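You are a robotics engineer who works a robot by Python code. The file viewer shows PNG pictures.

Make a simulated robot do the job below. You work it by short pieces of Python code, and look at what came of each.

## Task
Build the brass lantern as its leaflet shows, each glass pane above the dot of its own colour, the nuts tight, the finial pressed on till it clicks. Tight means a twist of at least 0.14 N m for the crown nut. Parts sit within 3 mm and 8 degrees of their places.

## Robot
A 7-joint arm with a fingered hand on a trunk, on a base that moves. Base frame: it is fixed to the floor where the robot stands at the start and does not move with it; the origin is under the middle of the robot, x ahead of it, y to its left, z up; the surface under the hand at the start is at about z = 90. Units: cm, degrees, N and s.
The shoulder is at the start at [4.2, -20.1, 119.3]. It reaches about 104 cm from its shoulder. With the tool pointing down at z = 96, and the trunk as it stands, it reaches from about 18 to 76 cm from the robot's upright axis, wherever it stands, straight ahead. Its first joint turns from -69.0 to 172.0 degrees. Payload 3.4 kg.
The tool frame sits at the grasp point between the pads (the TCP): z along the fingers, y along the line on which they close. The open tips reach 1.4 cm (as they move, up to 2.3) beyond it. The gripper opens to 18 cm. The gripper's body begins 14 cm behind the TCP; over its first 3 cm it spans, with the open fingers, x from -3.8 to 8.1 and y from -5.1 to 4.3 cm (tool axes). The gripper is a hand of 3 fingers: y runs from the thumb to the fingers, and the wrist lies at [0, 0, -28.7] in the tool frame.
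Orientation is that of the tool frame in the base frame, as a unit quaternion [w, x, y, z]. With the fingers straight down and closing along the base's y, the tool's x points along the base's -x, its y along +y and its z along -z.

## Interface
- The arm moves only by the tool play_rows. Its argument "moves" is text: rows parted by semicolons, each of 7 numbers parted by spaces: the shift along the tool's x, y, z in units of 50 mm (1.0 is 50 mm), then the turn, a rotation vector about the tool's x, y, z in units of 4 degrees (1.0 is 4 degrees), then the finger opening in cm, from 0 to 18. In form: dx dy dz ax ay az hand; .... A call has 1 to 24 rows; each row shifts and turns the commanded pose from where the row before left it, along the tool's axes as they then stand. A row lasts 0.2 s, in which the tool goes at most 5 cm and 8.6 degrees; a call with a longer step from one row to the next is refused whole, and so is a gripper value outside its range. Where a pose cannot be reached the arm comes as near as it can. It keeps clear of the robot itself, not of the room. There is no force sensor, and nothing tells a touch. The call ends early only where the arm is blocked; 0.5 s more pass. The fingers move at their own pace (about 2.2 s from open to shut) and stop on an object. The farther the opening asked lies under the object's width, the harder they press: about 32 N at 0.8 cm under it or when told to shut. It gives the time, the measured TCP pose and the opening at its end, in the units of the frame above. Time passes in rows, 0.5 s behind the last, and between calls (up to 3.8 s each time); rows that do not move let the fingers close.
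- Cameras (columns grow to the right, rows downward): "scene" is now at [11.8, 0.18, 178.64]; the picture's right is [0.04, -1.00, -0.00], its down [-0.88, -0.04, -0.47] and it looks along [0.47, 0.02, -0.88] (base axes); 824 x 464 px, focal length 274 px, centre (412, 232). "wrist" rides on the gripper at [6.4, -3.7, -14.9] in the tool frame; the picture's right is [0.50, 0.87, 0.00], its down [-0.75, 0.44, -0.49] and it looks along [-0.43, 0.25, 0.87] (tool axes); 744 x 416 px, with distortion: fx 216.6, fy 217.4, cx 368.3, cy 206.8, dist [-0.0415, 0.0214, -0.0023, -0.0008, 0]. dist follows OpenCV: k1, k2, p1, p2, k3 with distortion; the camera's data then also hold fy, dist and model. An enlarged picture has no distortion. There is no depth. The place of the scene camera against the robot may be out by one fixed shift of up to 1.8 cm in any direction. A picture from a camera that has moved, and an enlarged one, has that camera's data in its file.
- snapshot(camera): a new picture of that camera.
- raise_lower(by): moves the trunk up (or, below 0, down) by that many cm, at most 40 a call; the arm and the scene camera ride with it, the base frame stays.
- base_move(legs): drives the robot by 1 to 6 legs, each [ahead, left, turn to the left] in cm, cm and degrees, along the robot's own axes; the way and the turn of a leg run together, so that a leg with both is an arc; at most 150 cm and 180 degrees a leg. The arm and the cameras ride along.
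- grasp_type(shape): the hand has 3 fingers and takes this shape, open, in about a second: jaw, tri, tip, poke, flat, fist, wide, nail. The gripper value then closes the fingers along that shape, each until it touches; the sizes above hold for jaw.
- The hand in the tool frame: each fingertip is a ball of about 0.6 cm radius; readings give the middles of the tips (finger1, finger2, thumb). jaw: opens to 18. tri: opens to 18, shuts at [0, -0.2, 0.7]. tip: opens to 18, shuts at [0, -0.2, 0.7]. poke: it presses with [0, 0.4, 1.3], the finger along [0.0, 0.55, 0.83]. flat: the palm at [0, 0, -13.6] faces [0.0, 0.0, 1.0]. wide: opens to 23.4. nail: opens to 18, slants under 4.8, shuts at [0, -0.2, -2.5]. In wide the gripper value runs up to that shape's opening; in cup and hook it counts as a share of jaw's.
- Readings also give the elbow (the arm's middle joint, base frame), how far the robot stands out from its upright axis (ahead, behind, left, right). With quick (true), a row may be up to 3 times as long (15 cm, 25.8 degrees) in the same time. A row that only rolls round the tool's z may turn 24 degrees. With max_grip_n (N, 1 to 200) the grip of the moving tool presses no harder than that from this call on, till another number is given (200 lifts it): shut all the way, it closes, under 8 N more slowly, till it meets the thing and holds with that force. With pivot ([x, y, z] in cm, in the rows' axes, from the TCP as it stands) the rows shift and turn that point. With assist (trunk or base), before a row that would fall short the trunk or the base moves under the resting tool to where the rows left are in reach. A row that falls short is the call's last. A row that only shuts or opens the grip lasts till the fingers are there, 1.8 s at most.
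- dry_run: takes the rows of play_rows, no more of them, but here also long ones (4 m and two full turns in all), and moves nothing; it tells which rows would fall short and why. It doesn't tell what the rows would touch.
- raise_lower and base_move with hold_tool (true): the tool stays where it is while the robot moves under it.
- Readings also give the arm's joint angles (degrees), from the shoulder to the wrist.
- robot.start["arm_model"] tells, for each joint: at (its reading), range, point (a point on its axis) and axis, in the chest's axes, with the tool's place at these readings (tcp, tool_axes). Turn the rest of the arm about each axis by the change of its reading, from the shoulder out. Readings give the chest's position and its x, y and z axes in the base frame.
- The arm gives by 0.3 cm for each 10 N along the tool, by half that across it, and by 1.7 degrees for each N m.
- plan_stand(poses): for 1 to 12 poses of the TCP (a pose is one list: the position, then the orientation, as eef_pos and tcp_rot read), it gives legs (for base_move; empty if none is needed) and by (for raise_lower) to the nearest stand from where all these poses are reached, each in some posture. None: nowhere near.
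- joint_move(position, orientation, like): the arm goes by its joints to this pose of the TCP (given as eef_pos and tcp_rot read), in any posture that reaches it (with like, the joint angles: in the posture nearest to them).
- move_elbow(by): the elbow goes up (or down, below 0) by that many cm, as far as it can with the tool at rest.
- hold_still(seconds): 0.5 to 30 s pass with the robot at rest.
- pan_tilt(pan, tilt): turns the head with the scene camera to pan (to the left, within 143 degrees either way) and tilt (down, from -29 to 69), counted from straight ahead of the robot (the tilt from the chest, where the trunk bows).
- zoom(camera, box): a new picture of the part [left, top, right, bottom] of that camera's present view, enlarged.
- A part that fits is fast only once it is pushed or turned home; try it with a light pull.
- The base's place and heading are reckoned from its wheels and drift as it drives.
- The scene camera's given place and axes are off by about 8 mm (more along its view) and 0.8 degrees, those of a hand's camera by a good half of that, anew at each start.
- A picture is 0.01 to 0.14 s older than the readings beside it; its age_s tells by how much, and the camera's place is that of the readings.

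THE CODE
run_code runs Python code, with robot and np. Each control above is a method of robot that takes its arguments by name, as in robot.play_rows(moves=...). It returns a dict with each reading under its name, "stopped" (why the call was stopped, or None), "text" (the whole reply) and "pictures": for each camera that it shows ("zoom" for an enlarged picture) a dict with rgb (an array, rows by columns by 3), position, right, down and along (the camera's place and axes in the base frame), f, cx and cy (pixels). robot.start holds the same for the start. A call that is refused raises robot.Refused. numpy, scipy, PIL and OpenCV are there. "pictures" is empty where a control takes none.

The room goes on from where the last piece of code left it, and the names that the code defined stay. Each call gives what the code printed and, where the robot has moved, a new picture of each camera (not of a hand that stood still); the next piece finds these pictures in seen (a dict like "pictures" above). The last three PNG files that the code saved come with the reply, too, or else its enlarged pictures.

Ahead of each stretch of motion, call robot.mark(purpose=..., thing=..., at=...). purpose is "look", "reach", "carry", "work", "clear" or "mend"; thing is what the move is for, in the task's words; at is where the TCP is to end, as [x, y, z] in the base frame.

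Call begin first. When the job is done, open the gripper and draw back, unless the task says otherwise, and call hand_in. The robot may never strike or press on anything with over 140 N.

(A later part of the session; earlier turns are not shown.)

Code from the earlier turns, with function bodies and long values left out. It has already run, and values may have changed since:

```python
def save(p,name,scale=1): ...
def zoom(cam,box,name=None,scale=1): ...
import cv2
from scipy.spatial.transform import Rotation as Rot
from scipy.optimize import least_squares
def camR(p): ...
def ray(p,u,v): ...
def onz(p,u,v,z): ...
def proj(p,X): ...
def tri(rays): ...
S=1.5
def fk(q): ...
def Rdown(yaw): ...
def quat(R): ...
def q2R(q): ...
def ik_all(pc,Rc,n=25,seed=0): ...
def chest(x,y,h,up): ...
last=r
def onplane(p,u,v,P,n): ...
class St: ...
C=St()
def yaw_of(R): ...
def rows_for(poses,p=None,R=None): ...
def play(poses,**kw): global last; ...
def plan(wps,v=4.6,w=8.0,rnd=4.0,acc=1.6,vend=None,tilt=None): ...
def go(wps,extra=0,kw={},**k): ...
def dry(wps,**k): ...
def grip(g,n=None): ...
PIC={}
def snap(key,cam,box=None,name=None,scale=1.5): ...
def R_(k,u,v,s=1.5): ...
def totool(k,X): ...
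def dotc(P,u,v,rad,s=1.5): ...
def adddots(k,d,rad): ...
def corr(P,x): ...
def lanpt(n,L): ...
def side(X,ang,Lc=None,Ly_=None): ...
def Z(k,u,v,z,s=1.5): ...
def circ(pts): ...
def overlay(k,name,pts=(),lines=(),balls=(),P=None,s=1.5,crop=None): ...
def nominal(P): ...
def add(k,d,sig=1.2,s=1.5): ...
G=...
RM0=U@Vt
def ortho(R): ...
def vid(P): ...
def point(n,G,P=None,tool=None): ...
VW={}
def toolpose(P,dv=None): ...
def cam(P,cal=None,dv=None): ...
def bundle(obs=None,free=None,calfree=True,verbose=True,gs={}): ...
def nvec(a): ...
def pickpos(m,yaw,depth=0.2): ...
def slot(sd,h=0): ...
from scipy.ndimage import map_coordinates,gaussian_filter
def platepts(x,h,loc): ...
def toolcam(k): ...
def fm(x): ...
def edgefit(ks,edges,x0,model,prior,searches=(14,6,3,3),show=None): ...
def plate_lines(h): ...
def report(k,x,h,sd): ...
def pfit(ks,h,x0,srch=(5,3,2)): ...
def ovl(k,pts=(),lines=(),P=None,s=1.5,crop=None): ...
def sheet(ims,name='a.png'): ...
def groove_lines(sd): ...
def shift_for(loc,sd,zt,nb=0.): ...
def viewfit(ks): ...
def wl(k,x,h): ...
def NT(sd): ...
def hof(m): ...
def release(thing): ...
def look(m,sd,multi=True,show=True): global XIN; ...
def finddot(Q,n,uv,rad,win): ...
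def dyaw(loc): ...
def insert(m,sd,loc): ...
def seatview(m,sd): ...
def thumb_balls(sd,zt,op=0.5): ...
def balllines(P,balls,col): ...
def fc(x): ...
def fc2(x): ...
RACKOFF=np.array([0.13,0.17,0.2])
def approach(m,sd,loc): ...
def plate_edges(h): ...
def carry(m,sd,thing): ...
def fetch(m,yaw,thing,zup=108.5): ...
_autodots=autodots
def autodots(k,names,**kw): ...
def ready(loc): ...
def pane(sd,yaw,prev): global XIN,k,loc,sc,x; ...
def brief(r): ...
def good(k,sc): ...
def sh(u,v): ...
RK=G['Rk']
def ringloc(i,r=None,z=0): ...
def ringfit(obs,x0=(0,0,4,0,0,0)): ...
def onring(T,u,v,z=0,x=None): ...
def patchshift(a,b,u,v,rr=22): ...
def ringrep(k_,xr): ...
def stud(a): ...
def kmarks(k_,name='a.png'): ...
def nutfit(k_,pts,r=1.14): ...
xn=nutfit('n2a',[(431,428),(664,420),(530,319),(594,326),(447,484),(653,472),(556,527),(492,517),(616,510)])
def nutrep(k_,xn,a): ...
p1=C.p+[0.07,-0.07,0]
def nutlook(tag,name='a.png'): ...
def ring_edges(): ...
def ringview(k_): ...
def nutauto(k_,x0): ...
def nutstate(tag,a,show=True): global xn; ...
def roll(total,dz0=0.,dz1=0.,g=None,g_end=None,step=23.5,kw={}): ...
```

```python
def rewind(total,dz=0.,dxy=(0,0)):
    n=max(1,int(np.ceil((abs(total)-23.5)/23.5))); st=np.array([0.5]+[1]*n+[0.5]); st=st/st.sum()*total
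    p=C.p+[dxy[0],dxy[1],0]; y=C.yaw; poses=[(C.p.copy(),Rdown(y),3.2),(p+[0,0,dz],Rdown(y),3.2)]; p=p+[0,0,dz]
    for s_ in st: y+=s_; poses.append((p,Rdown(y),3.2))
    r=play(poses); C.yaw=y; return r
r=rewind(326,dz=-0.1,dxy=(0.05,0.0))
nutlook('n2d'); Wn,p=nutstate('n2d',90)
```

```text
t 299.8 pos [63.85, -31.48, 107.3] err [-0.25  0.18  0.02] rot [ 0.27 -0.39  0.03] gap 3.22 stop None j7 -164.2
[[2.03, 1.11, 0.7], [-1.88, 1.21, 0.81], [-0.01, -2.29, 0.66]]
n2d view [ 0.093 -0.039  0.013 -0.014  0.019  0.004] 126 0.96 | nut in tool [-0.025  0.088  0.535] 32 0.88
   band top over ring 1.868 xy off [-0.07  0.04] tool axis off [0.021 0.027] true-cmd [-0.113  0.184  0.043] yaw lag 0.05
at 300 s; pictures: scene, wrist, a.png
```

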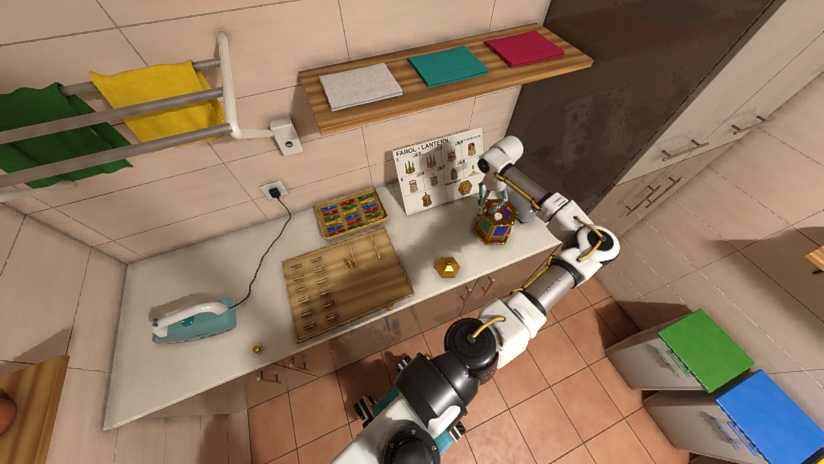

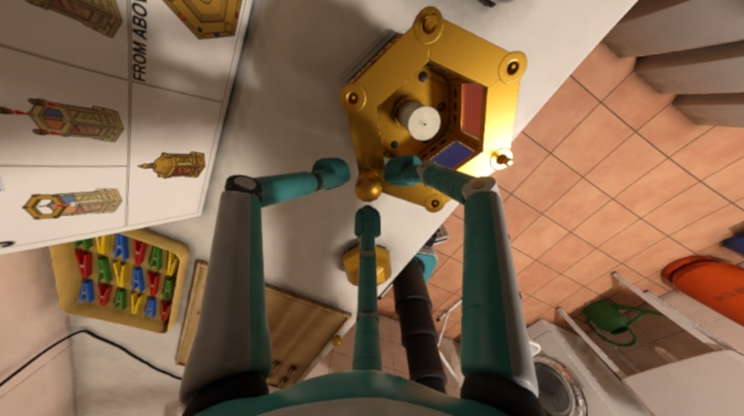

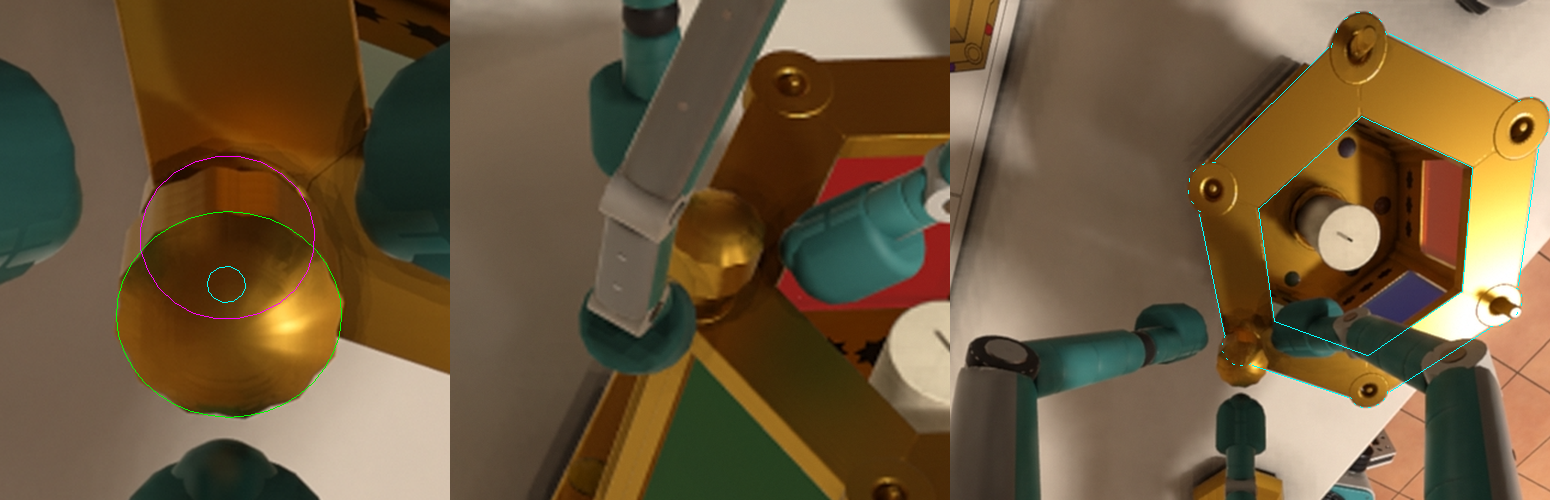

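```python
def nutstate(tag,a,show=True):
    global xn
    o=ringview(tag+'r'); o2=nutauto(tag+'a',xn); xn=o2[0]; Q=cam(tag+'r'); p,Rt=Q['tool']; Wn=p+Rt@xn; K=stud(a)
    d_=Wn-Q['position']; t=((K-Q['position'])[:2]@d_[:2])/(d_[:2]@d_[:2]); W2=Q['position']+t*d_
    print(tag,'view',o[0],o[1],round(o[2],2),'| nut in tool',xn,o2[1],round(o2[2],2))
    print('   band top over ring %.3f (on axis %.3f)'%(Wn[2]-G['z']-G['H']-0.9,W2[2]-G['z']-G['H']-0.9),'xy off',(Wn-K)[:2],'tool axis off',(p+Rt@[0,0,0.7]-K)[:2],'true-cmd',p-C.p,'yaw lag %.2f'%((yaw_of(Rt)-C.yaw+180)%360-180))
    ls=[([p+Rt@(xn+1.115*nvec(t)) for t in range(0,361,10)],(0,255,0))]
    if show: sheet([ovl(tag+'a',lines=[],s=1.5,crop=(330,100,780,600)),ovl(tag+'s',s=1.1,crop=(200,0,700,500))])
    return W2,p
nutstate('n2d',90,False)
r=play([(C.p+[0,0,-0.25],C.R,2.6),(C.p+[0,0,-0.25],C.R,0)],max_grip_n=12)
nutlook('n2e'); Wn,p=nutstate('n2e',90,False)
r=roll(-326,dz0=-0.15,dz1=-0.08)
nutlook('n2f'); Wn,p=nutstate('n2f',90)
sheet([ovl('n2ea',s=1.5,crop=(330,100,780,600)),ovl('n2fa',s=1.5,crop=(330,100,780,600)),ovl('n2fs',s=1.1,crop=(200,0,700,500))])
```

```text
n2d view [ 0.093 -0.039  0.013 -0.014  0.019  0.004] 126 0.96 | nut in tool [-0.052  0.1    0.591] 31 0.84
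   band top over ring 1.811 (on axis 2.038) xy off [-0.086  0.065] tool axis off [0.021 0.027] true-cmd [-0.113  0.184  0.043] yaw lag 0.05
t 301.1 pos [63.94, -31.4, 106.91] err [-0.16  0.26 -0.12] rot [ 0.27 -0.39 -0.13] gap 2.27 stop None j7 -164.0
[[1.33, 0.67, 0.53], [-1.28, 0.68, 0.62], [-0.06, -1.47, 0.64]]
n2e view [ 0.026 -0.088 -0.016 -0.013  0.014  0.039] 127 0.97 | nut in tool [-0.085  0.032  0.235] 32 0.88
   band top over ring 1.781 (on axis 2.013) xy off [-0.068  0.083] tool axis off [-0.022  0.005] true-cmd [-0.156  0.162 -0.094] yaw lag -0.01
t 305.1 pos [63.87, -31.44, 106.83] err [-0.23  0.22  0.03] rot [ 0.12 -0.3  -0.16] gap 2.26 stop None j7 162.1
[[1.33, 0.67, 0.53], [-1.28, 0.68, 0.62], [-0.06, -1.47, 0.64]]
n2f view [-0.008 -0.095 -0.003 -0.005  0.     0.002] 123 0.98 | nut in tool [-0.047 -0.007  0.116] 30 0.7
   band top over ring 1.769 (on axis 1.937) xy off [-0.096 -0.04 ] tool axis off [-0.068 -0.078] true-cmd [-0.201  0.079  0.006] yaw lag -0.15
at 305 s; pictures: scene, wrist, a.png
```

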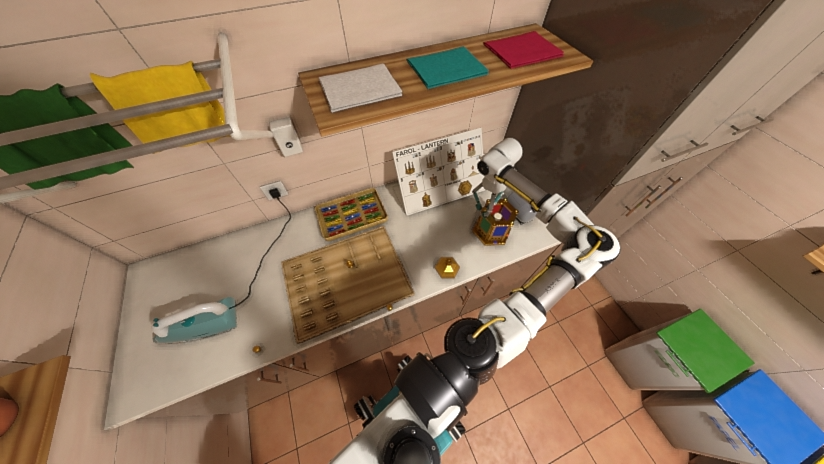

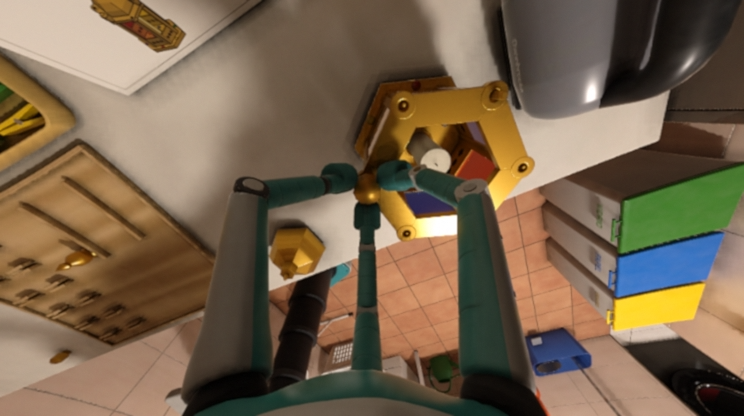

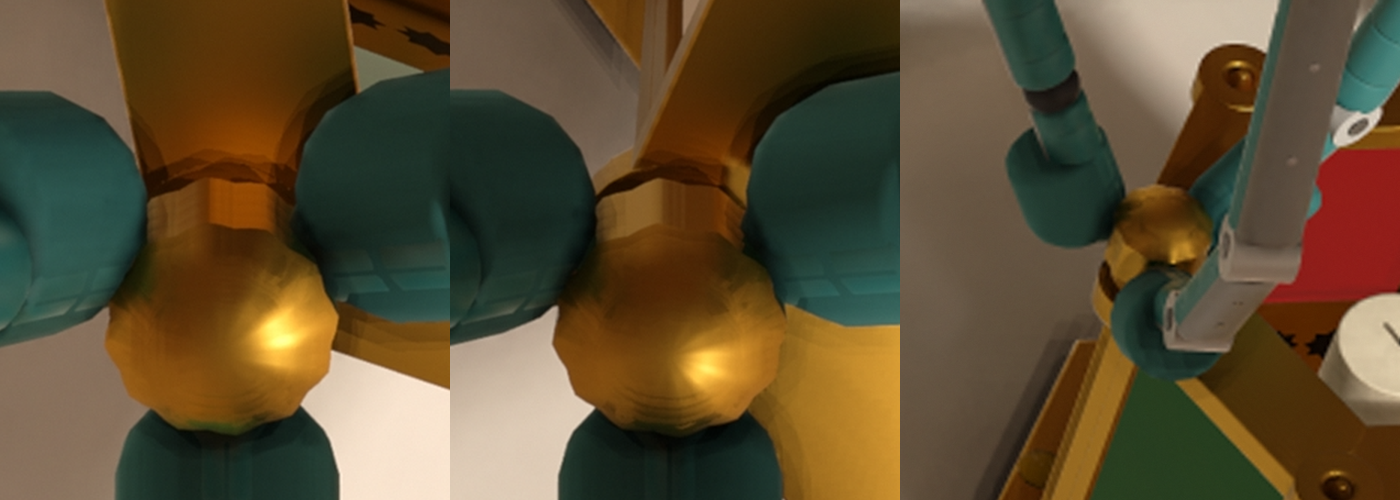

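```python
r=rewind(326,dz=0.1,dxy=(0.05,0.03))
nutlook('n2g'); Wn,p=nutstate('n2g',90,False)
r=grip(0,12)
nutlook('n2h'); Wn,p=nutstate('n2h',90,False)
r=roll(-326,dz0=-0.12,dz1=-0.06)
nutlook('n2i'); Wn,p=nutstate('n2i',90,False)
sheet([ovl('n2ga',s=1.5,crop=(370,150,730,600)),ovl('n2ha',s=1.5,crop=(370,150,730,600)),ovl('n2ia',s=1.5,crop=(370,150,730,600)),ovl('n2is',s=1.1,crop=(280,50,640,500))])
```

```text
t 309.8 pos [63.8, -31.53, 107.03] err [-0.35  0.1   0.13] rot [ 0.17 -0.15  0.11] gap 3.32 stop None j7 -164.2
[[1.99, 1.1, 0.72], [-1.84, 1.07, 0.68], [0.01, -2.2, 0.7]]
n2g view [ 0.099 -0.07  -0.059 -0.014 -0.027 -0.005] 125 0.98 | nut in tool [-0.123  0.024  0.284] 31 0.74
   band top over ring 1.727 (on axis 1.927) xy off [-0.072  0.063] tool axis off [-0.029 -0.054] true-cmd [-0.211  0.073  0.031] yaw lag 0.06
t 311.0 pos [63.84, -31.5, 107.0] err [-0.31  0.13  0.1 ] rot [ 0.17 -0.15  0.03] gap 1.85 stop None j7 -164.1
[[1.27, 0.69, 0.77], [-1.16, 0.76, 0.71], [-0.03, -1.54, 0.65]]
n2h view [ 0.111 -0.063 -0.025 -0.021 -0.002 -0.004] 127 0.97 | nut in tool [-0.093  0.066  0.26 ] 31 0.74
   band top over ring 1.755 (on axis 1.931) xy off [-0.053  0.063] tool axis off [ 0.026 -0.019] true-cmd [-0.156  0.109  0.035] yaw lag -0.03
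t 315.0 pos [63.98, -31.47, 106.64] err [-0.17  0.16 -0.08] rot [ 0.1  -0.05 -0.16] gap 2.13 stop None j7 162.0
[[1.31, 0.73, 0.59], [-1.18, 0.66, 0.71], [-0.03, -1.35, 0.55]]
n2i view [ 0.021 -0.093 -0.003 -0.015  0.022  0.022] 127 0.97 | nut in tool [-0.031  0.07   0.11 ] 29 0.69
   band top over ring 1.658 (on axis 1.796) xy off [-0.087 -0.056] tool axis off [-0.014 -0.031] true-cmd [-0.194  0.097 -0.031] yaw lag -0.15
at 315 s; pictures: scene, wrist, a.png
```

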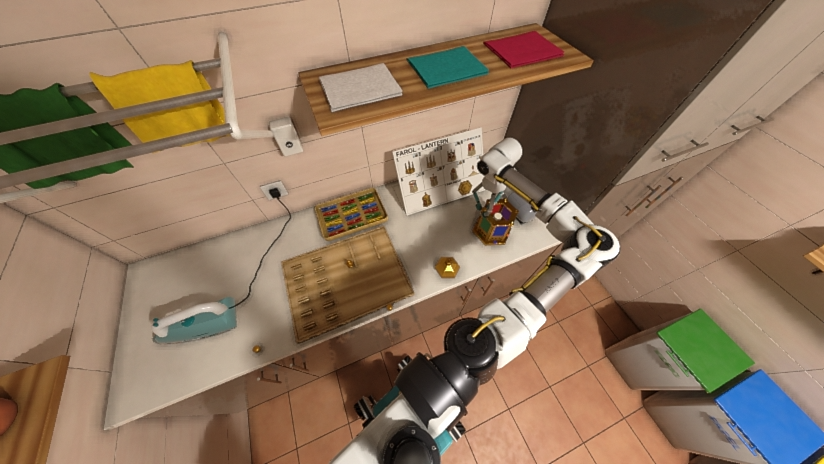

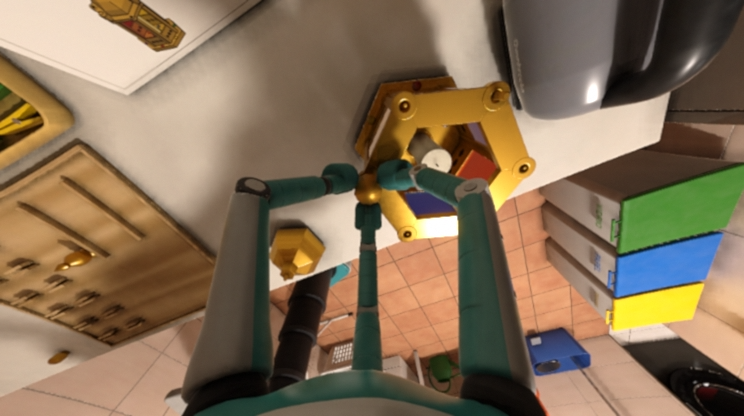

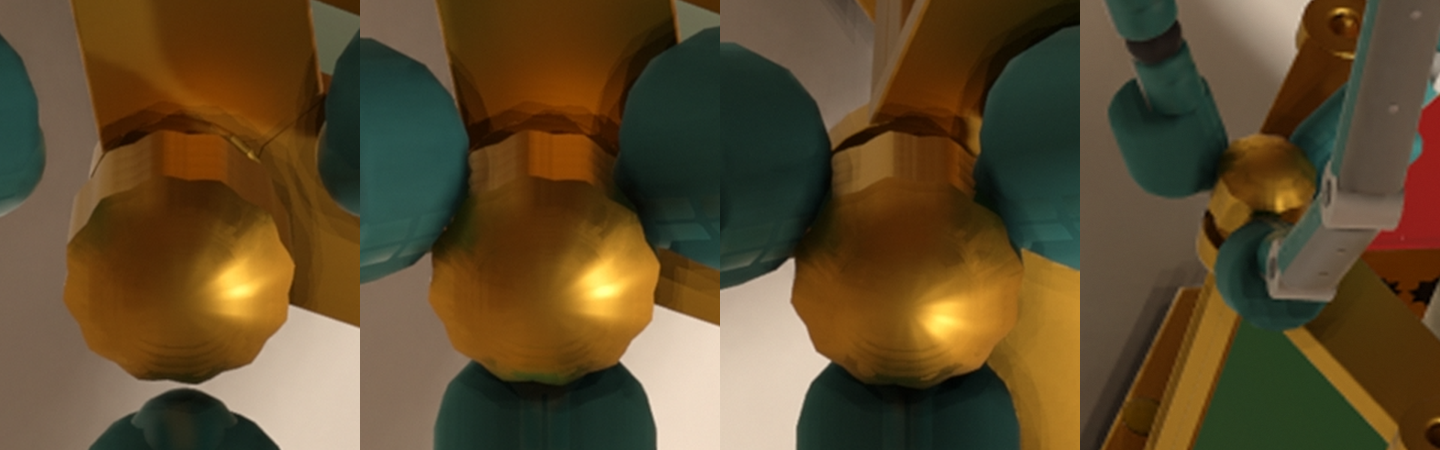

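```python
def phase(k_,x):
    T=toolcam(k_); im=gaussian_filter(np.asarray(T['rgb']).astype(np.float32),(0.8,0.8,0)); bs=np.arange(0,360,2.); rs=np.arange(0.98,1.26,0.005)
    P3=np.array([[x+r_*nvec(b) for r_ in rs] for b in bs]); uv=proj(T,P3.reshape(-1,3))-0.5
    pr=np.stack([map_coordinates(im[...,c],[uv[:,1],uv[:,0]],order=1) for c in range(3)],1).reshape(len(bs),len(rs),3)
    g=np.linalg.norm(pr[:,4:]-pr[:,:-4],axis=2); g=g/(g.max(1,keepdims=True)+6); rr=rs[2:-2]; best=(-1,)
    for ph in np.arange(0,30,0.5):
        w=np.abs(((bs-ph+15)%30)-15)/15   # 0 at ridge, 1 in the groove
        for r0 in (1.13,1.145,1.16,1.175):
            for dx in (-.02,0,.02):
                for dy in (-.02,0,.02):
                    R_=r0-0.075*w**0.8+dx*np.cos(np.radians(bs))+dy*np.sin(np.radians(bs)); i=np.clip(np.round((R_-rr[0])/0.005).astype(int),0,len(rr)-1); sc=g[np.arange(len(bs)),i].mean()
                    if sc>best[0]: best=(round(sc,3),ph,r0,dx,dy)
    return best
for t_ in ['n2b','n2c','n2d','n2e','n2f','n2g','n2h','n2i']:
    x_=nutauto(t_+'a',np.array([-0.05,0.03,0.5 if t_=='n2d' else 0.2]))[0]; print(t_,phase(t_+'a',x_))
```

```text
n2b (np.float32(0.718), np.float64(26.0), 1.16, 0, 0)
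n2c (np.float32(0.621), np.float64(25.5), 1.16, 0, 0)
n2d (np.float32(0.779), np.float64(21.5), 1.16, 0, 0)
n2e (np.float32(0.74), np.float64(22.5), 1.16, 0, 0)
n2f (np.float32(0.601), np.float64(24.5), 1.16, 0, 0)
n2g (np.float32(0.802), np.float64(20.5), 1.16, 0, 0)
n2h (np.float32(0.748), np.float64(21.0), 1.16, 0, 0)
n2i (np.float32(0.604), np.float64(21.0), 1.145, -0.02, 0)
at 315 s; pictures: none, as the robot has not moved
```

```python
def nutcheck(tag,a):
    nutlook(tag,'/tmp/w/x.jpg'); W,p=nutstate(tag,a,False); ph=phase(tag+'a',xn); print('   PHASE',ph[:2]); return W[2]-G['z']-G['H']-0.9,float(ph[1])
def nutlook(tag,name=None):
    snap(tag+'a','wrist',[330,140,406,215]); snap(tag+'r','wrist',[220,0,520,260]); uv=proj(cam(PIC['A2c']|{'f':273.5,'cx':412.,'cy':232.}),C.p-[0,0,1])[0]; snap(tag+'s','scene',[uv[0]-22,uv[1]-13,uv[0]+22,uv[1]+13])
def dph(a,b): return (b-a+15)%30-15
r=rewind(326,dz=0.05,dxy=(0.03,0.0)); r=grip(0,16)
h0,ph0=nutcheck('n2j',90); tags=['n2j']
for i in range(3):
    r=roll(-108.7,dz0=-0.06 if i<2 else 0); tg='n2k%d'%i; h1,ph1=nutcheck(tg,90); tags.append(tg)
    if abs(dph(ph0,ph1))>4: break
    ph0=ph1
sheet([ovl(t_+'a',s=1.5,crop=(370,150,730,600)) for t_ in tags]); print(last['fingertips'])
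```

```text
t 319.9 pos [64.09, -31.37, 106.79] err [-0.09  0.26  0.02] rot [0.16 0.01 0.03] gap 3.25 stop None j7 -164.1
t 322.3 pos [63.89, -31.39, 106.83] err [-0.29  0.24  0.06] rot [ 0.25 -0.06 -0.13] gap 1.86 stop None j7 -164.1
n2j view [ 0.089 -0.056 -0.047 -0.041 -0.009  0.005] 124 0.98 | nut in tool [-0.047  0.073  0.123] 31 0.65
   band top over ring 1.696 (on axis 1.848) xy off [-0.048  0.053] tool axis off [0.032 0.02 ] true-cmd [-0.18   0.146 -0.031] yaw lag -0.10
   PHASE (np.float32(0.726), np.float64(19.5))
t 324.8 pos [64.18, -31.41, 106.8] err [-0.    0.22  0.09] rot [ 0.31 -0.37 -0.08] gap 1.96 stop None j7 -55.4
n2k0 view [ 0.03  -0.138 -0.022  0.009 -0.033 -0.062] 126 0.95 | nut in tool [-0.076  0.053  0.084] 32 0.84
   band top over ring 1.727 (on axis 2.071) xy off [ 0.183 -0.022] tool axis off [ 0.103 -0.057] true-cmd [-0.112  0.069  0.019] yaw lag -0.09
   PHASE (np.float32(0.709), np.float64(22.5))
t 326.8 pos [63.9, -31.48, 106.63] err [-0.28  0.15 -0.02] rot [ 0.06 -0.1  -0.09] gap 2.04 stop None j7 53.6
n2k1 view [ 0.07  -0.111  0.004  0.016 -0.005 -0.007] 72 0.96 | nut in tool [-0.118  0.087  0.05 ] 32 0.75
   band top over ring 1.692 (on axis 2.106) xy off [ 0.037 -0.195] tool axis off [ 0.022 -0.048] true-cmd [-0.19   0.081  0.012] yaw lag -0.12
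   PHASE (np.float32(0.69), np.float64(24.5))
t 328.5 pos [63.91, -31.44, 106.61] err [-0.27  0.19 -0.04] rot [ 0.21 -0.09 -0.16] gap 2.0 stop None j7 162.2
n2k2 view [ 0.013 -0.168 -0.08   0.014  0.009  0.031] 125 0.98 | nut in tool [-0.029  0.081  0.056] 29 0.66
   band top over ring 1.607 (on axis 1.738) xy off [-0.085 -0.057] tool axis off [-0.005 -0.022] true-cmd [-0.215  0.105 -0.068] yaw lag -0.12
   PHASE (np.float32(0.596), np.float64(22.5))
[[1.29, 0.72, 0.72], [-1.24, 0.73, 0.7], [0.04, -1.42, 0.61]]
at 329 s; pictures: scene, wrist, a.png
```

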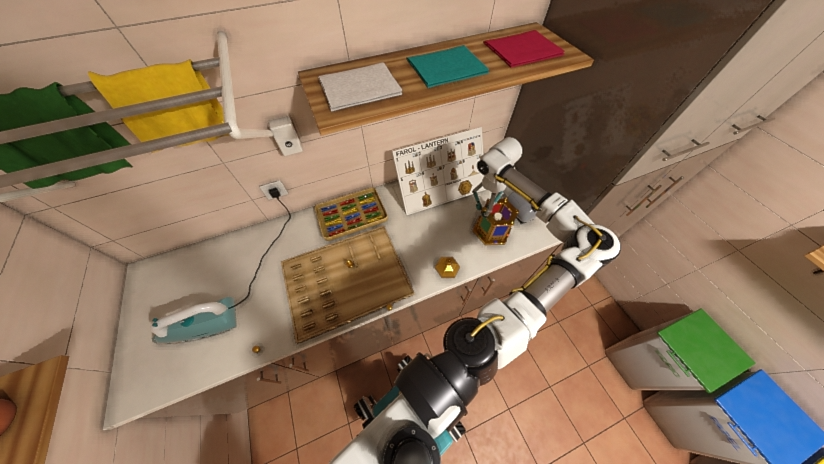

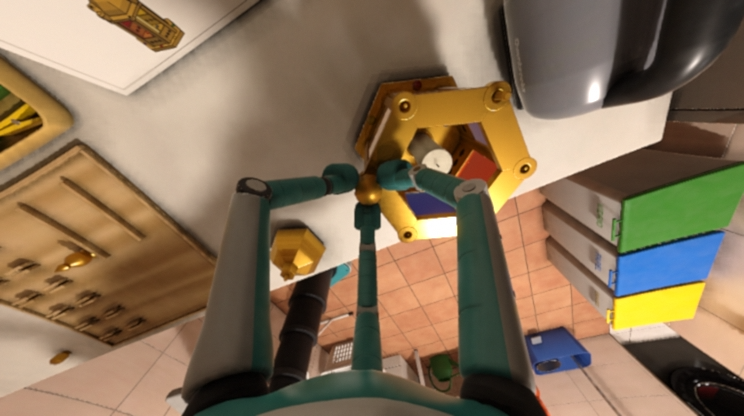

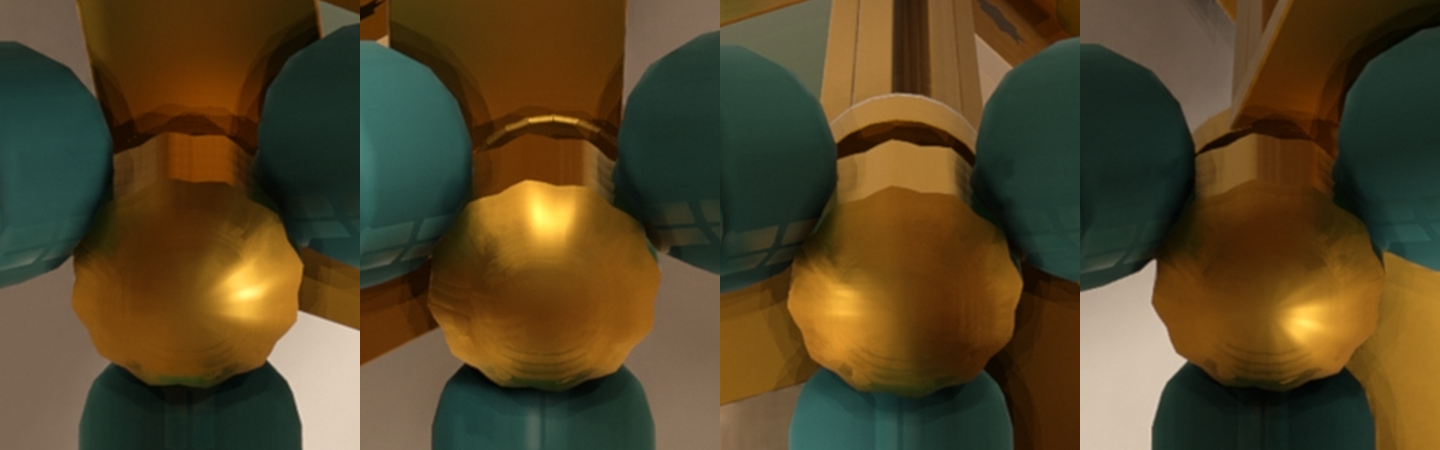

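```python
r=rewind(326,dz=0.0,dxy=(0.0,0.0)); r=grip(0,16)
h0,ph0=nutcheck('n2l',90); tags=['n2l']
for i in range(2):
    r=roll(-163,dz0=-0.04); tg='n2m%d'%i; h1,ph1=nutcheck(tg,90); tags.append(tg)
    if abs(dph(ph0,ph1))>4.5: break
    ph0=ph1
sheet([ovl(t_+'a',s=1.5,crop=(330,100,780,600)) for t_ in tags]); print(last['fingertips'])
```

```text
t 334.1 pos [64.02, -31.49, 106.71] err [-0.16  0.14  0.06] rot [ 0.25 -0.06  0.13] gap 3.17 stop None j7 -164.1
t 335.3 pos [64.03, -31.4, 106.55] err [-0.15  0.23 -0.1 ] rot [ 0.25 -0.06  0.13] gap 1.83 stop None j7 -164.2
n2l view [ 0.03  -0.093  0.01  -0.024  0.002 -0.016] 124 0.98 | nut in tool [-0.086  0.119  0.023] 30 0.73
   band top over ring 1.625 (on axis 1.759) xy off [-0.036  0.053] tool axis off [ 0.093 -0.013] true-cmd [-0.117  0.114 -0.082] yaw lag 0.05
   PHASE (np.float32(0.741), np.float64(20.5))
t 337.8 pos [63.92, -31.43, 106.52] err [-0.26  0.2  -0.09] rot [-0.06 -0.1   0.01] gap 1.85 stop None j7 -0.9
n2m0 view [-0.011 -0.156 -0.026  0.021  0.002  0.493] 109 0.98 | nut in tool [-0.108  0.068 -0.03 ] 31 0.74
   band top over ring 1.592 (on axis 1.894) xy off [ 0.067 -0.156] tool axis off [-0.04  -0.089] true-cmd [-0.251  0.042 -0.128] yaw lag 0.46
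   PHASE (np.float32(0.652), np.float64(3.0))
[[1.35, 0.3, 0.75], [-1.11, 0.8, 0.67], [-0.01, -1.47, 0.66]]
at 338 s; pictures: scene, wrist, a.png
```

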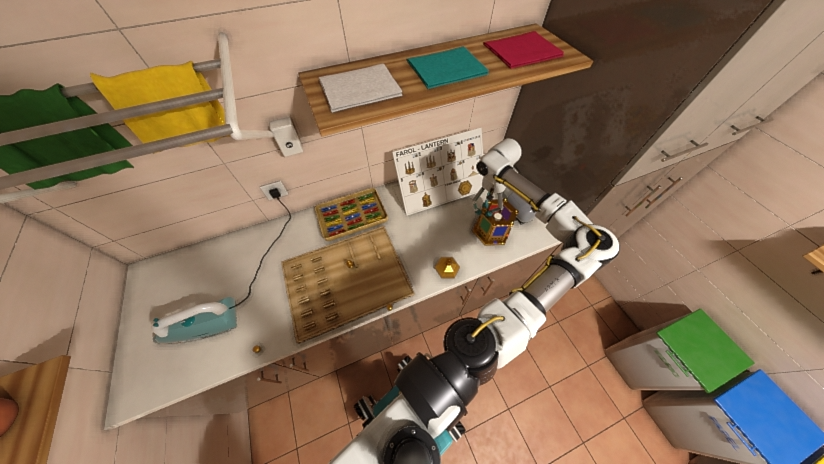

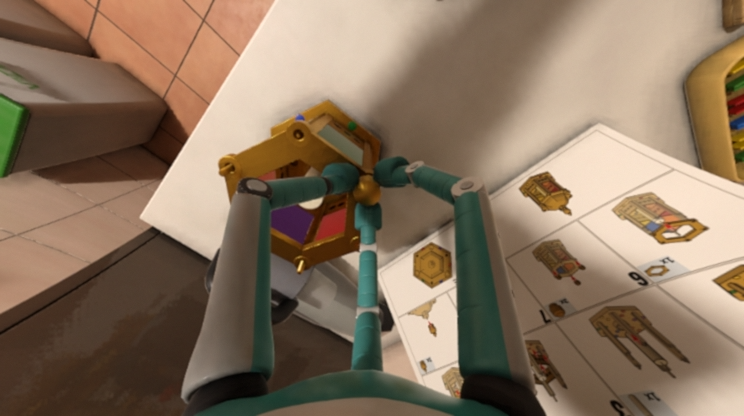

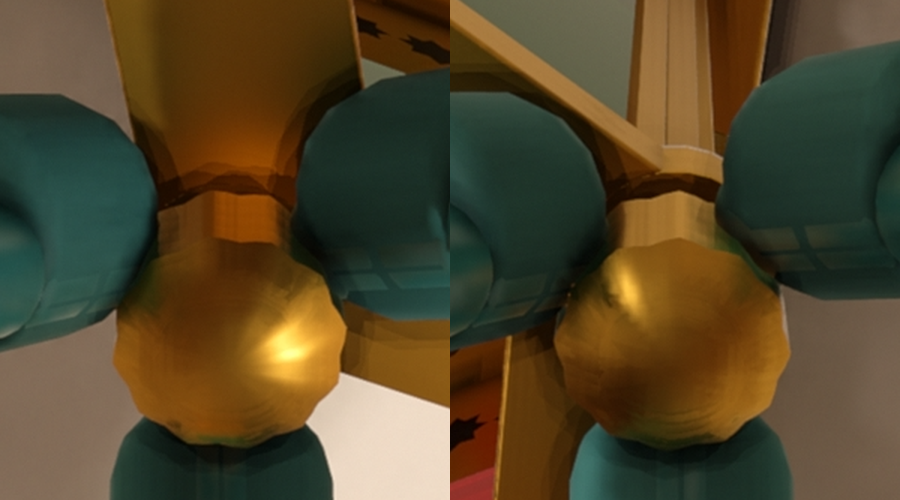

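```python
def lanfit(k_):
    """lantern shift (x,y,yaw) seen from a camera, using the ring's edges"""
    Q=cam(k_); c=np.array([G['x'],G['y'],0])
    def model(x,l): return (np.array(l)-c)@Rot.from_euler('z',x[2],degrees=True).as_matrix().T+c+[x[0],x[1],0]
    return edgefit([Q],ring_edges(),np.zeros(3),model,np.array([1,1,3.]),searches=(6,3,2,2))
snap('S9','scene',[472,188,532,244],'a.png')
for kk in ['R8s','n2s','S9']: print(kk,lanfit(kk),_autodots(kk,['go','bo','oo'],keep=False))
print(last['joint angles'],last['tcp_rot'])
for t_ in ['n2c','n2f','n2i','n2k0','n2k1','n2k2','n2m0']:
    P=PIC[t_+'a']; print(t_,'read %.2f'%((yaw_of(P['Rt'])-yaw_of(P['cmd'][1])+180)%360-180),'cam %.2f'%((yaw_of(ortho(camR(P))@RM0.T)-yaw_of(P['cmd'][1])+180)%360-180),'j7+yaw %.2f'%((P['read']['joint angles'][6]+yaw_of(P['cmd'][1]))%360))
```

```text
R8s (array([-0.036,  0.067,  0.002]), 133, 0.9548872180451128, 0.5062951813333052) {'go': [-0.01, -0.01]}
n2s (array([-0.057,  0.068,  0.164]), 132, 1.0, 0.500432087375681) {'go': [-0.01, -0.01]}
S9 (array([-0.045,  0.07 ,  0.228]), 126, 0.9603174603174603, 0.5248954060385791) {'go': [-0.01, -0.0]}
[74.4, 99.0, -74.7, 96.7, 91.9, -89.3, -0.9] [0.001, 0.538, 0.843, 0.0]
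n2c read -0.16 cam -0.29 j7+yaw 24.20
n2f read -0.16 cam -0.15 j7+yaw 24.10
n2i read -0.16 cam -0.18 j7+yaw 24.00
n2k0 read -0.08 cam 0.03 j7+yaw 23.90
n2k1 read -0.09 cam -0.14 j7+yaw 24.20
n2k2 read -0.16 cam -0.14 j7+yaw 24.10
n2m0 read 0.01 cam -0.07 j7+yaw 24.00
at 338 s; pictures: a.png
```

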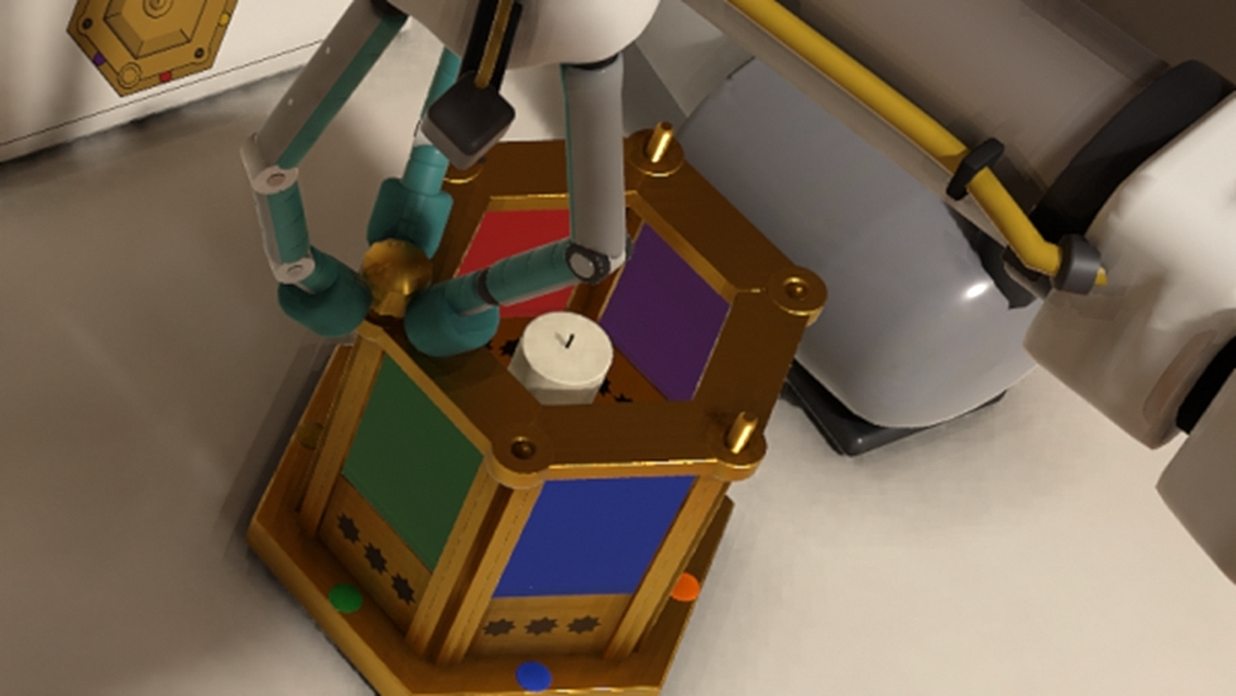

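```python
snap('tw1','wrist',[210,95,400,285]); snap('tw1f','wrist')
VW.pop(vid(PIC['tw1']),None)
pts=[stud(a) for a in (150,210,330,30,270)]+[lanpt('go',G),lanpt('bo',G)]
sheet([ovl('tw1',pts=[],s=2.2,crop=(350,0,1300,915))])
print((proj(cam('tw1'),pts)*2.2-[350,0]).round(0).tolist())
```

```text
[[438.0, 203.0], [65.0, 383.0], [444.0, 857.0], [732.0, 724.0], [169.0, 670.0], [697.0, 154.0], [446.0, 122.0]]
at 338 s; pictures: a.png
```

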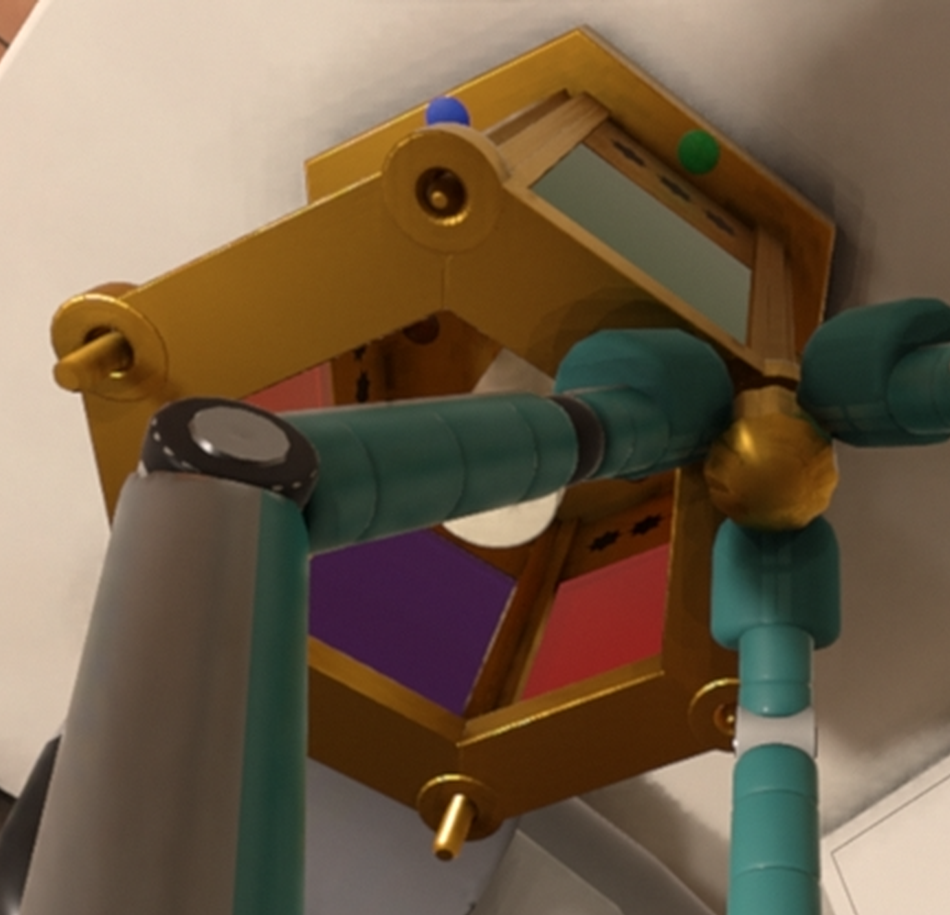

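```python
def tw(u,v): return ((u+350)*1.5/2.2,v*1.5/2.2)
add('tw1',{'K:150':tw(438,199),'K:210':tw(68,376),'K:330':tw(444,853),'K:30':tw(732,719),'go':tw(698,151),'bo':tw(447,118)},0.6)
viewfit(['tw1']); print('lag',(yaw_of(cam('tw1')['tool'][1])-C.yaw+180)%360-180)
r=play([(C.p,C.R,0),(C.p,C.R,0)],max_grip_n=28)
r=roll(-45,step=9)
h1,ph1=nutcheck('n2n',90); snap('tw2f','wrist'); snap('tw2','wrist',[100,20,744,400]); print(last['fingertips'])
sheet([ovl(t_+'a',s=1.5,crop=(330,100,780,600)) for t_ in ['n2m0','n2n']])
```

```text
lag 0.036413074253971445
t 338.4 pos [63.86, -31.37, 106.45] err [-0.32  0.26 -0.16] rot [-0.16 -0.03 -0.25] gap 1.86 stop None j7 -0.9
t 340.2 pos [64.01, -31.12, 106.47] err [-0.17  0.51 -0.14] rot [-0.03 -0.16  0.06] gap 1.79 stop None j7 44.2
n2n view [ 0.063 -0.007  0.025  0.002  0.045  0.035] 74 0.97 | nut in tool [-0.085  0.015 -0.043] 23 0.43
   band top over ring 1.647 (on axis 1.142) xy off [0.143 0.267] tool axis off [0.16  0.351] true-cmd [-0.052  0.482 -0.085] yaw lag 0.12
   PHASE (np.float32(0.272), np.float64(17.0))
[[0.88, 0.08, 0.63], [-1.42, 1.09, 0.67], [-0.01, -1.17, 0.49]]
at 340 s; pictures: scene, wrist, a.png
```

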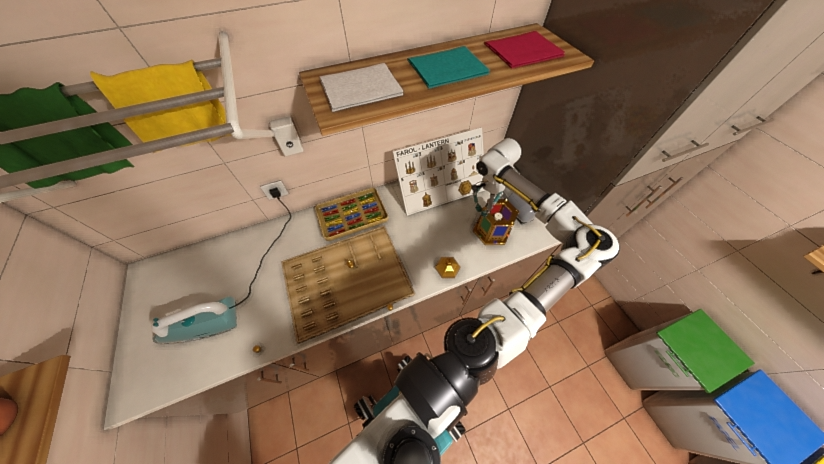

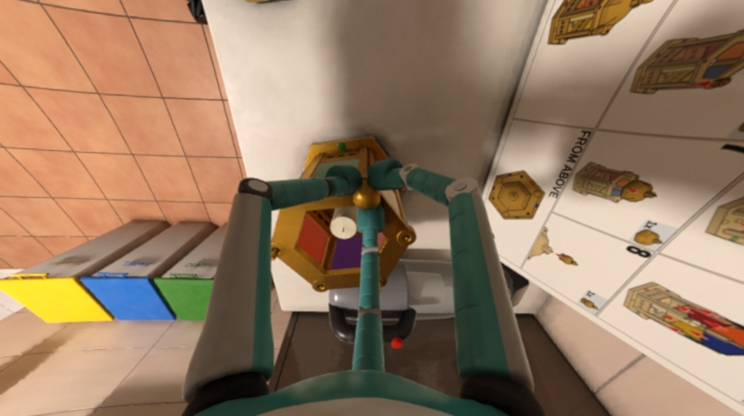

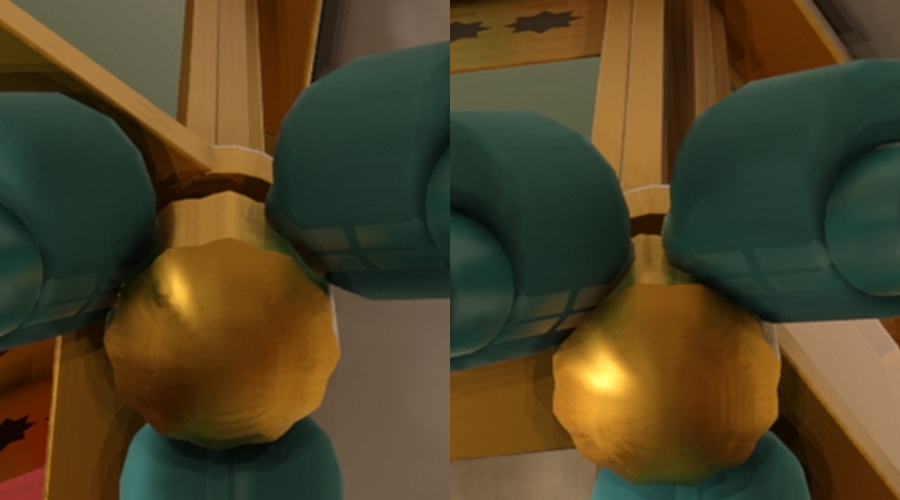

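```python
r=play([(C.p,C.R,3.2),(C.p,C.R,3.2)])
xn=np.array([-0.07,0.06,0.0]); h1,ph1=nutcheck('n2o',90); snap('tw3','wrist',[100,20,744,400]); snap('S10','scene',[472,188,532,244])
print(lanfit('S10'),_autodots('S10',['go','bo','oo'],keep=False))
def relrot(k1,k2,mask_fn=None):
    """small motion of the hand between two pictures from static texture; depth from a rough scene model"""
    A=cv2.cvtColor(np.asarray(PIC[k1]['rgb']).astype(np.uint8),cv2.COLOR_RGB2GRAY); B=cv2.cvtColor(np.asarray(PIC[k2]['rgb']).astype(np.uint8),cv2.COLOR_RGB2GRAY)
    p0=cv2.goodFeaturesToTrack(A,500,0.01,7); p1,st,_=cv2.calcOpticalFlowPyrLK(A,B,p0,None,winSize=(15,15),maxLevel=2); pb,st2,_=cv2.calcOpticalFlowPyrLK(B,A,p1,None,winSize=(15,15),maxLevel=2)
    ok=(st[:,0]==1)&(np.linalg.norm(pb-p0,axis=2)[:,0]<0.15); a=p0[ok,0]+.5; b=p1[ok,0]+.5; Q=cam(k1); X=[];U=[];cl=[]
    for u,v in zip(a,b):
        o,d=ray(Q,*u); Xc=onz(Q,*u,90.1); ne=(Xc[0]-40)*0.988+Xc[1]*0.156; Xl=onz(Q,*u,104.9)
        if np.linalg.norm(Xl[:2]-[G['x'],G['y']])<9.5 or np.linalg.norm(Xc[:2]-[G['x'],G['y']])<10: continue
        T=Q['tool'][1].T@d; ang=np.degrees(np.arccos(np.clip(T@np.array([-.43,.25,.87]),-1,1)))
        if np.linalg.norm(u-v)<0.15: continue
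        if d[2]>-0.15: continue
        if ne<-1:
            Xf=onz(Q,*u,0); X.append(Xf); cl.append(0)
        elif ne>40 and Xc[1]>-46:  # leaflet, leaning
            n_=np.array([-0.93,-0.13,0.35]); P_=np.array([83.5,-27,90.1]); X.append(o+d*((P_-o)@n_)/(d@n_)); cl.append(1)
        else: continue
        U.append(v)
    X=np.array(X);U=np.array(U); p=Q['tool'][0]
    s=least_squares(lambda x:np.r_[(proj(Q,(X-p-x[:3])@Rot.from_rotvec(np.radians(x[3:])).as_matrix()+p)-U).ravel(),x*0.1],np.zeros(6),loss='cauchy',f_scale=0.25)
    e=np.abs(s.fun[:-6]).reshape(-1,2).max(1); cl=np.array(cl); print('motion',s.x,'inliers floor',int(((e<0.4)&(cl==0)).sum()),'/',int((cl==0).sum()),'leaflet',int(((e<0.4)&(cl==1)).sum()),'/',int((cl==1).sum())); return s.x
relrot('tw2','tw3')
sheet([ovl('n2oa',s=1.5,crop=(330,100,780,600)),ovl('S10',s=1.1,crop=(150,0,700,500))])
```

```text
t 341.6 pos [63.92, -31.46, 106.62] err [-0.26  0.17  0.01] rot [ 0.    0.   -0.26] gap 3.15 stop None j7 44.1
n2o view [-0.152  0.024 -0.079  0.04   0.001  1.654] 77 0.99 | nut in tool [ 0.082 -0.002 -0.458] 20 0.7
   band top over ring 2.125 (on axis 1.778) xy off [-0.155  0.137] tool axis off [-0.177  0.059] true-cmd [-0.388  0.189 -0.023] yaw lag 1.46
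   PHASE (np.float32(0.228), np.float64(21.5))
(array([-0.048, -0.092, -1.583]), 126, 0.9682539682539683, 0.5021473294448868) {'go': [0.21, -0.09]}
motion [-0.14  -0.374  0.109 -0.049  0.14  -0.495] inliers floor 15 / 25 leaflet 122 / 134
at 342 s; pictures: scene, wrist, a.png
```

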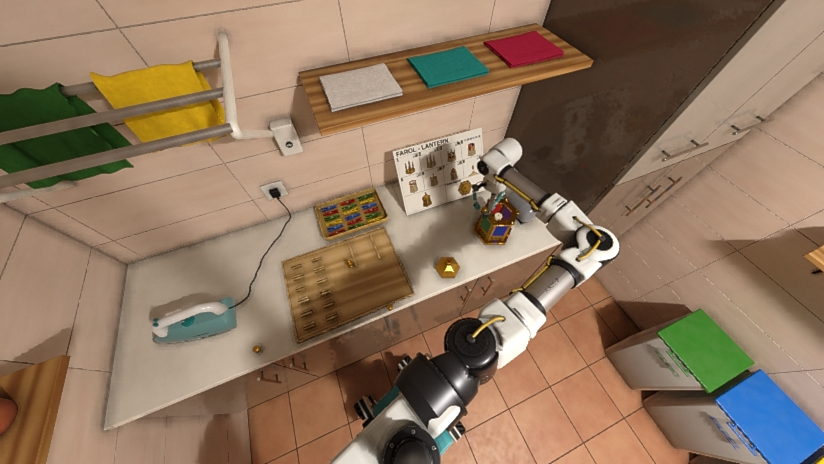

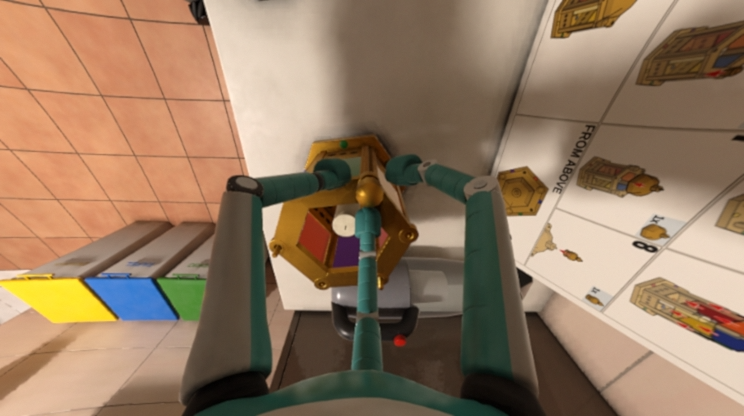

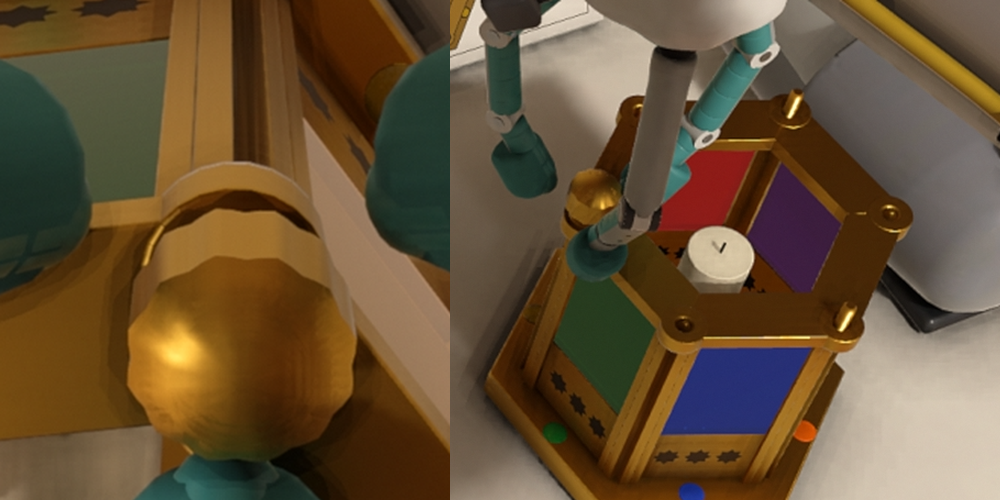

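```python
G['y']-=0.16; G['yaw']-=1.8
xn=np.array([-0.2,0.0,-0.05]); 
for x0 in ([-0.2,0.0,-0.05],[-0.25,0.05,0.]):
    o=nutauto('n2oa',np.array(x0)); print(o,phase('n2oa',o[0]))
print(ringview('n2or'),lanfit('S10'))
robot.mark(purpose='clear',thing='crown nut 1',at=list(C.p+[0,0,4]))
robot.mark(purpose='reach',thing='crown nut 2',at=[36.7,62.1,92])
N1=tri([ray(cam('N12'),194/1.2,389/1.2),ray(cam('n1h'),554/S,370/S)]); print(N1)
hov=np.array([N1[0][0],N1[0][1],96])-RACKOFF
wps=[([C.p[0],C.p[1],110.5],C.yaw,3.2),([55,8,108],45,3.6),([39,56,102],112,3.6),(hov,120,3.6)]
poses,y=plan(wps,rnd=[2,15,4],v=4.9,acc=1.5,vend=0.9); print(len(poses)); print(robot.dry_run(moves='; '.join(rows_for(poses[::2]+[poses[-1]])))['text'])
```

```text
(array([-0.43 ,  0.206,  0.413]), 26, 0.6153846153846154, 0.9326715231808247) (np.float32(0.251), np.float64(20.5), 1.16, 0, 0)
(array([-0.432,  0.206,  0.406]), 27, 0.6296296296296297, 1.0586042470311972) (np.float32(0.248), np.float64(20.5), 1.16, 0, 0)
(array([ 0.042, -0.158, -0.056,  0.035, -0.007,  0.003]), 78, 0.9871794871794872, 0.4816450463545875) (array([-0.05 ,  0.067,  0.204]), 126, 0.9682539682539683, 0.4972500875413869)
(array([36.569, 61.882, 92.121]), [0.06, 0.06])
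25
every row is in reach
fingertips at the last pose, as now bent (base frame): [[34.0, 61.9, 95.2], [37.4, 63.9, 95.1], [37.4, 60.0, 95.2]]
at 342 s; pictures: scene, wrist
```

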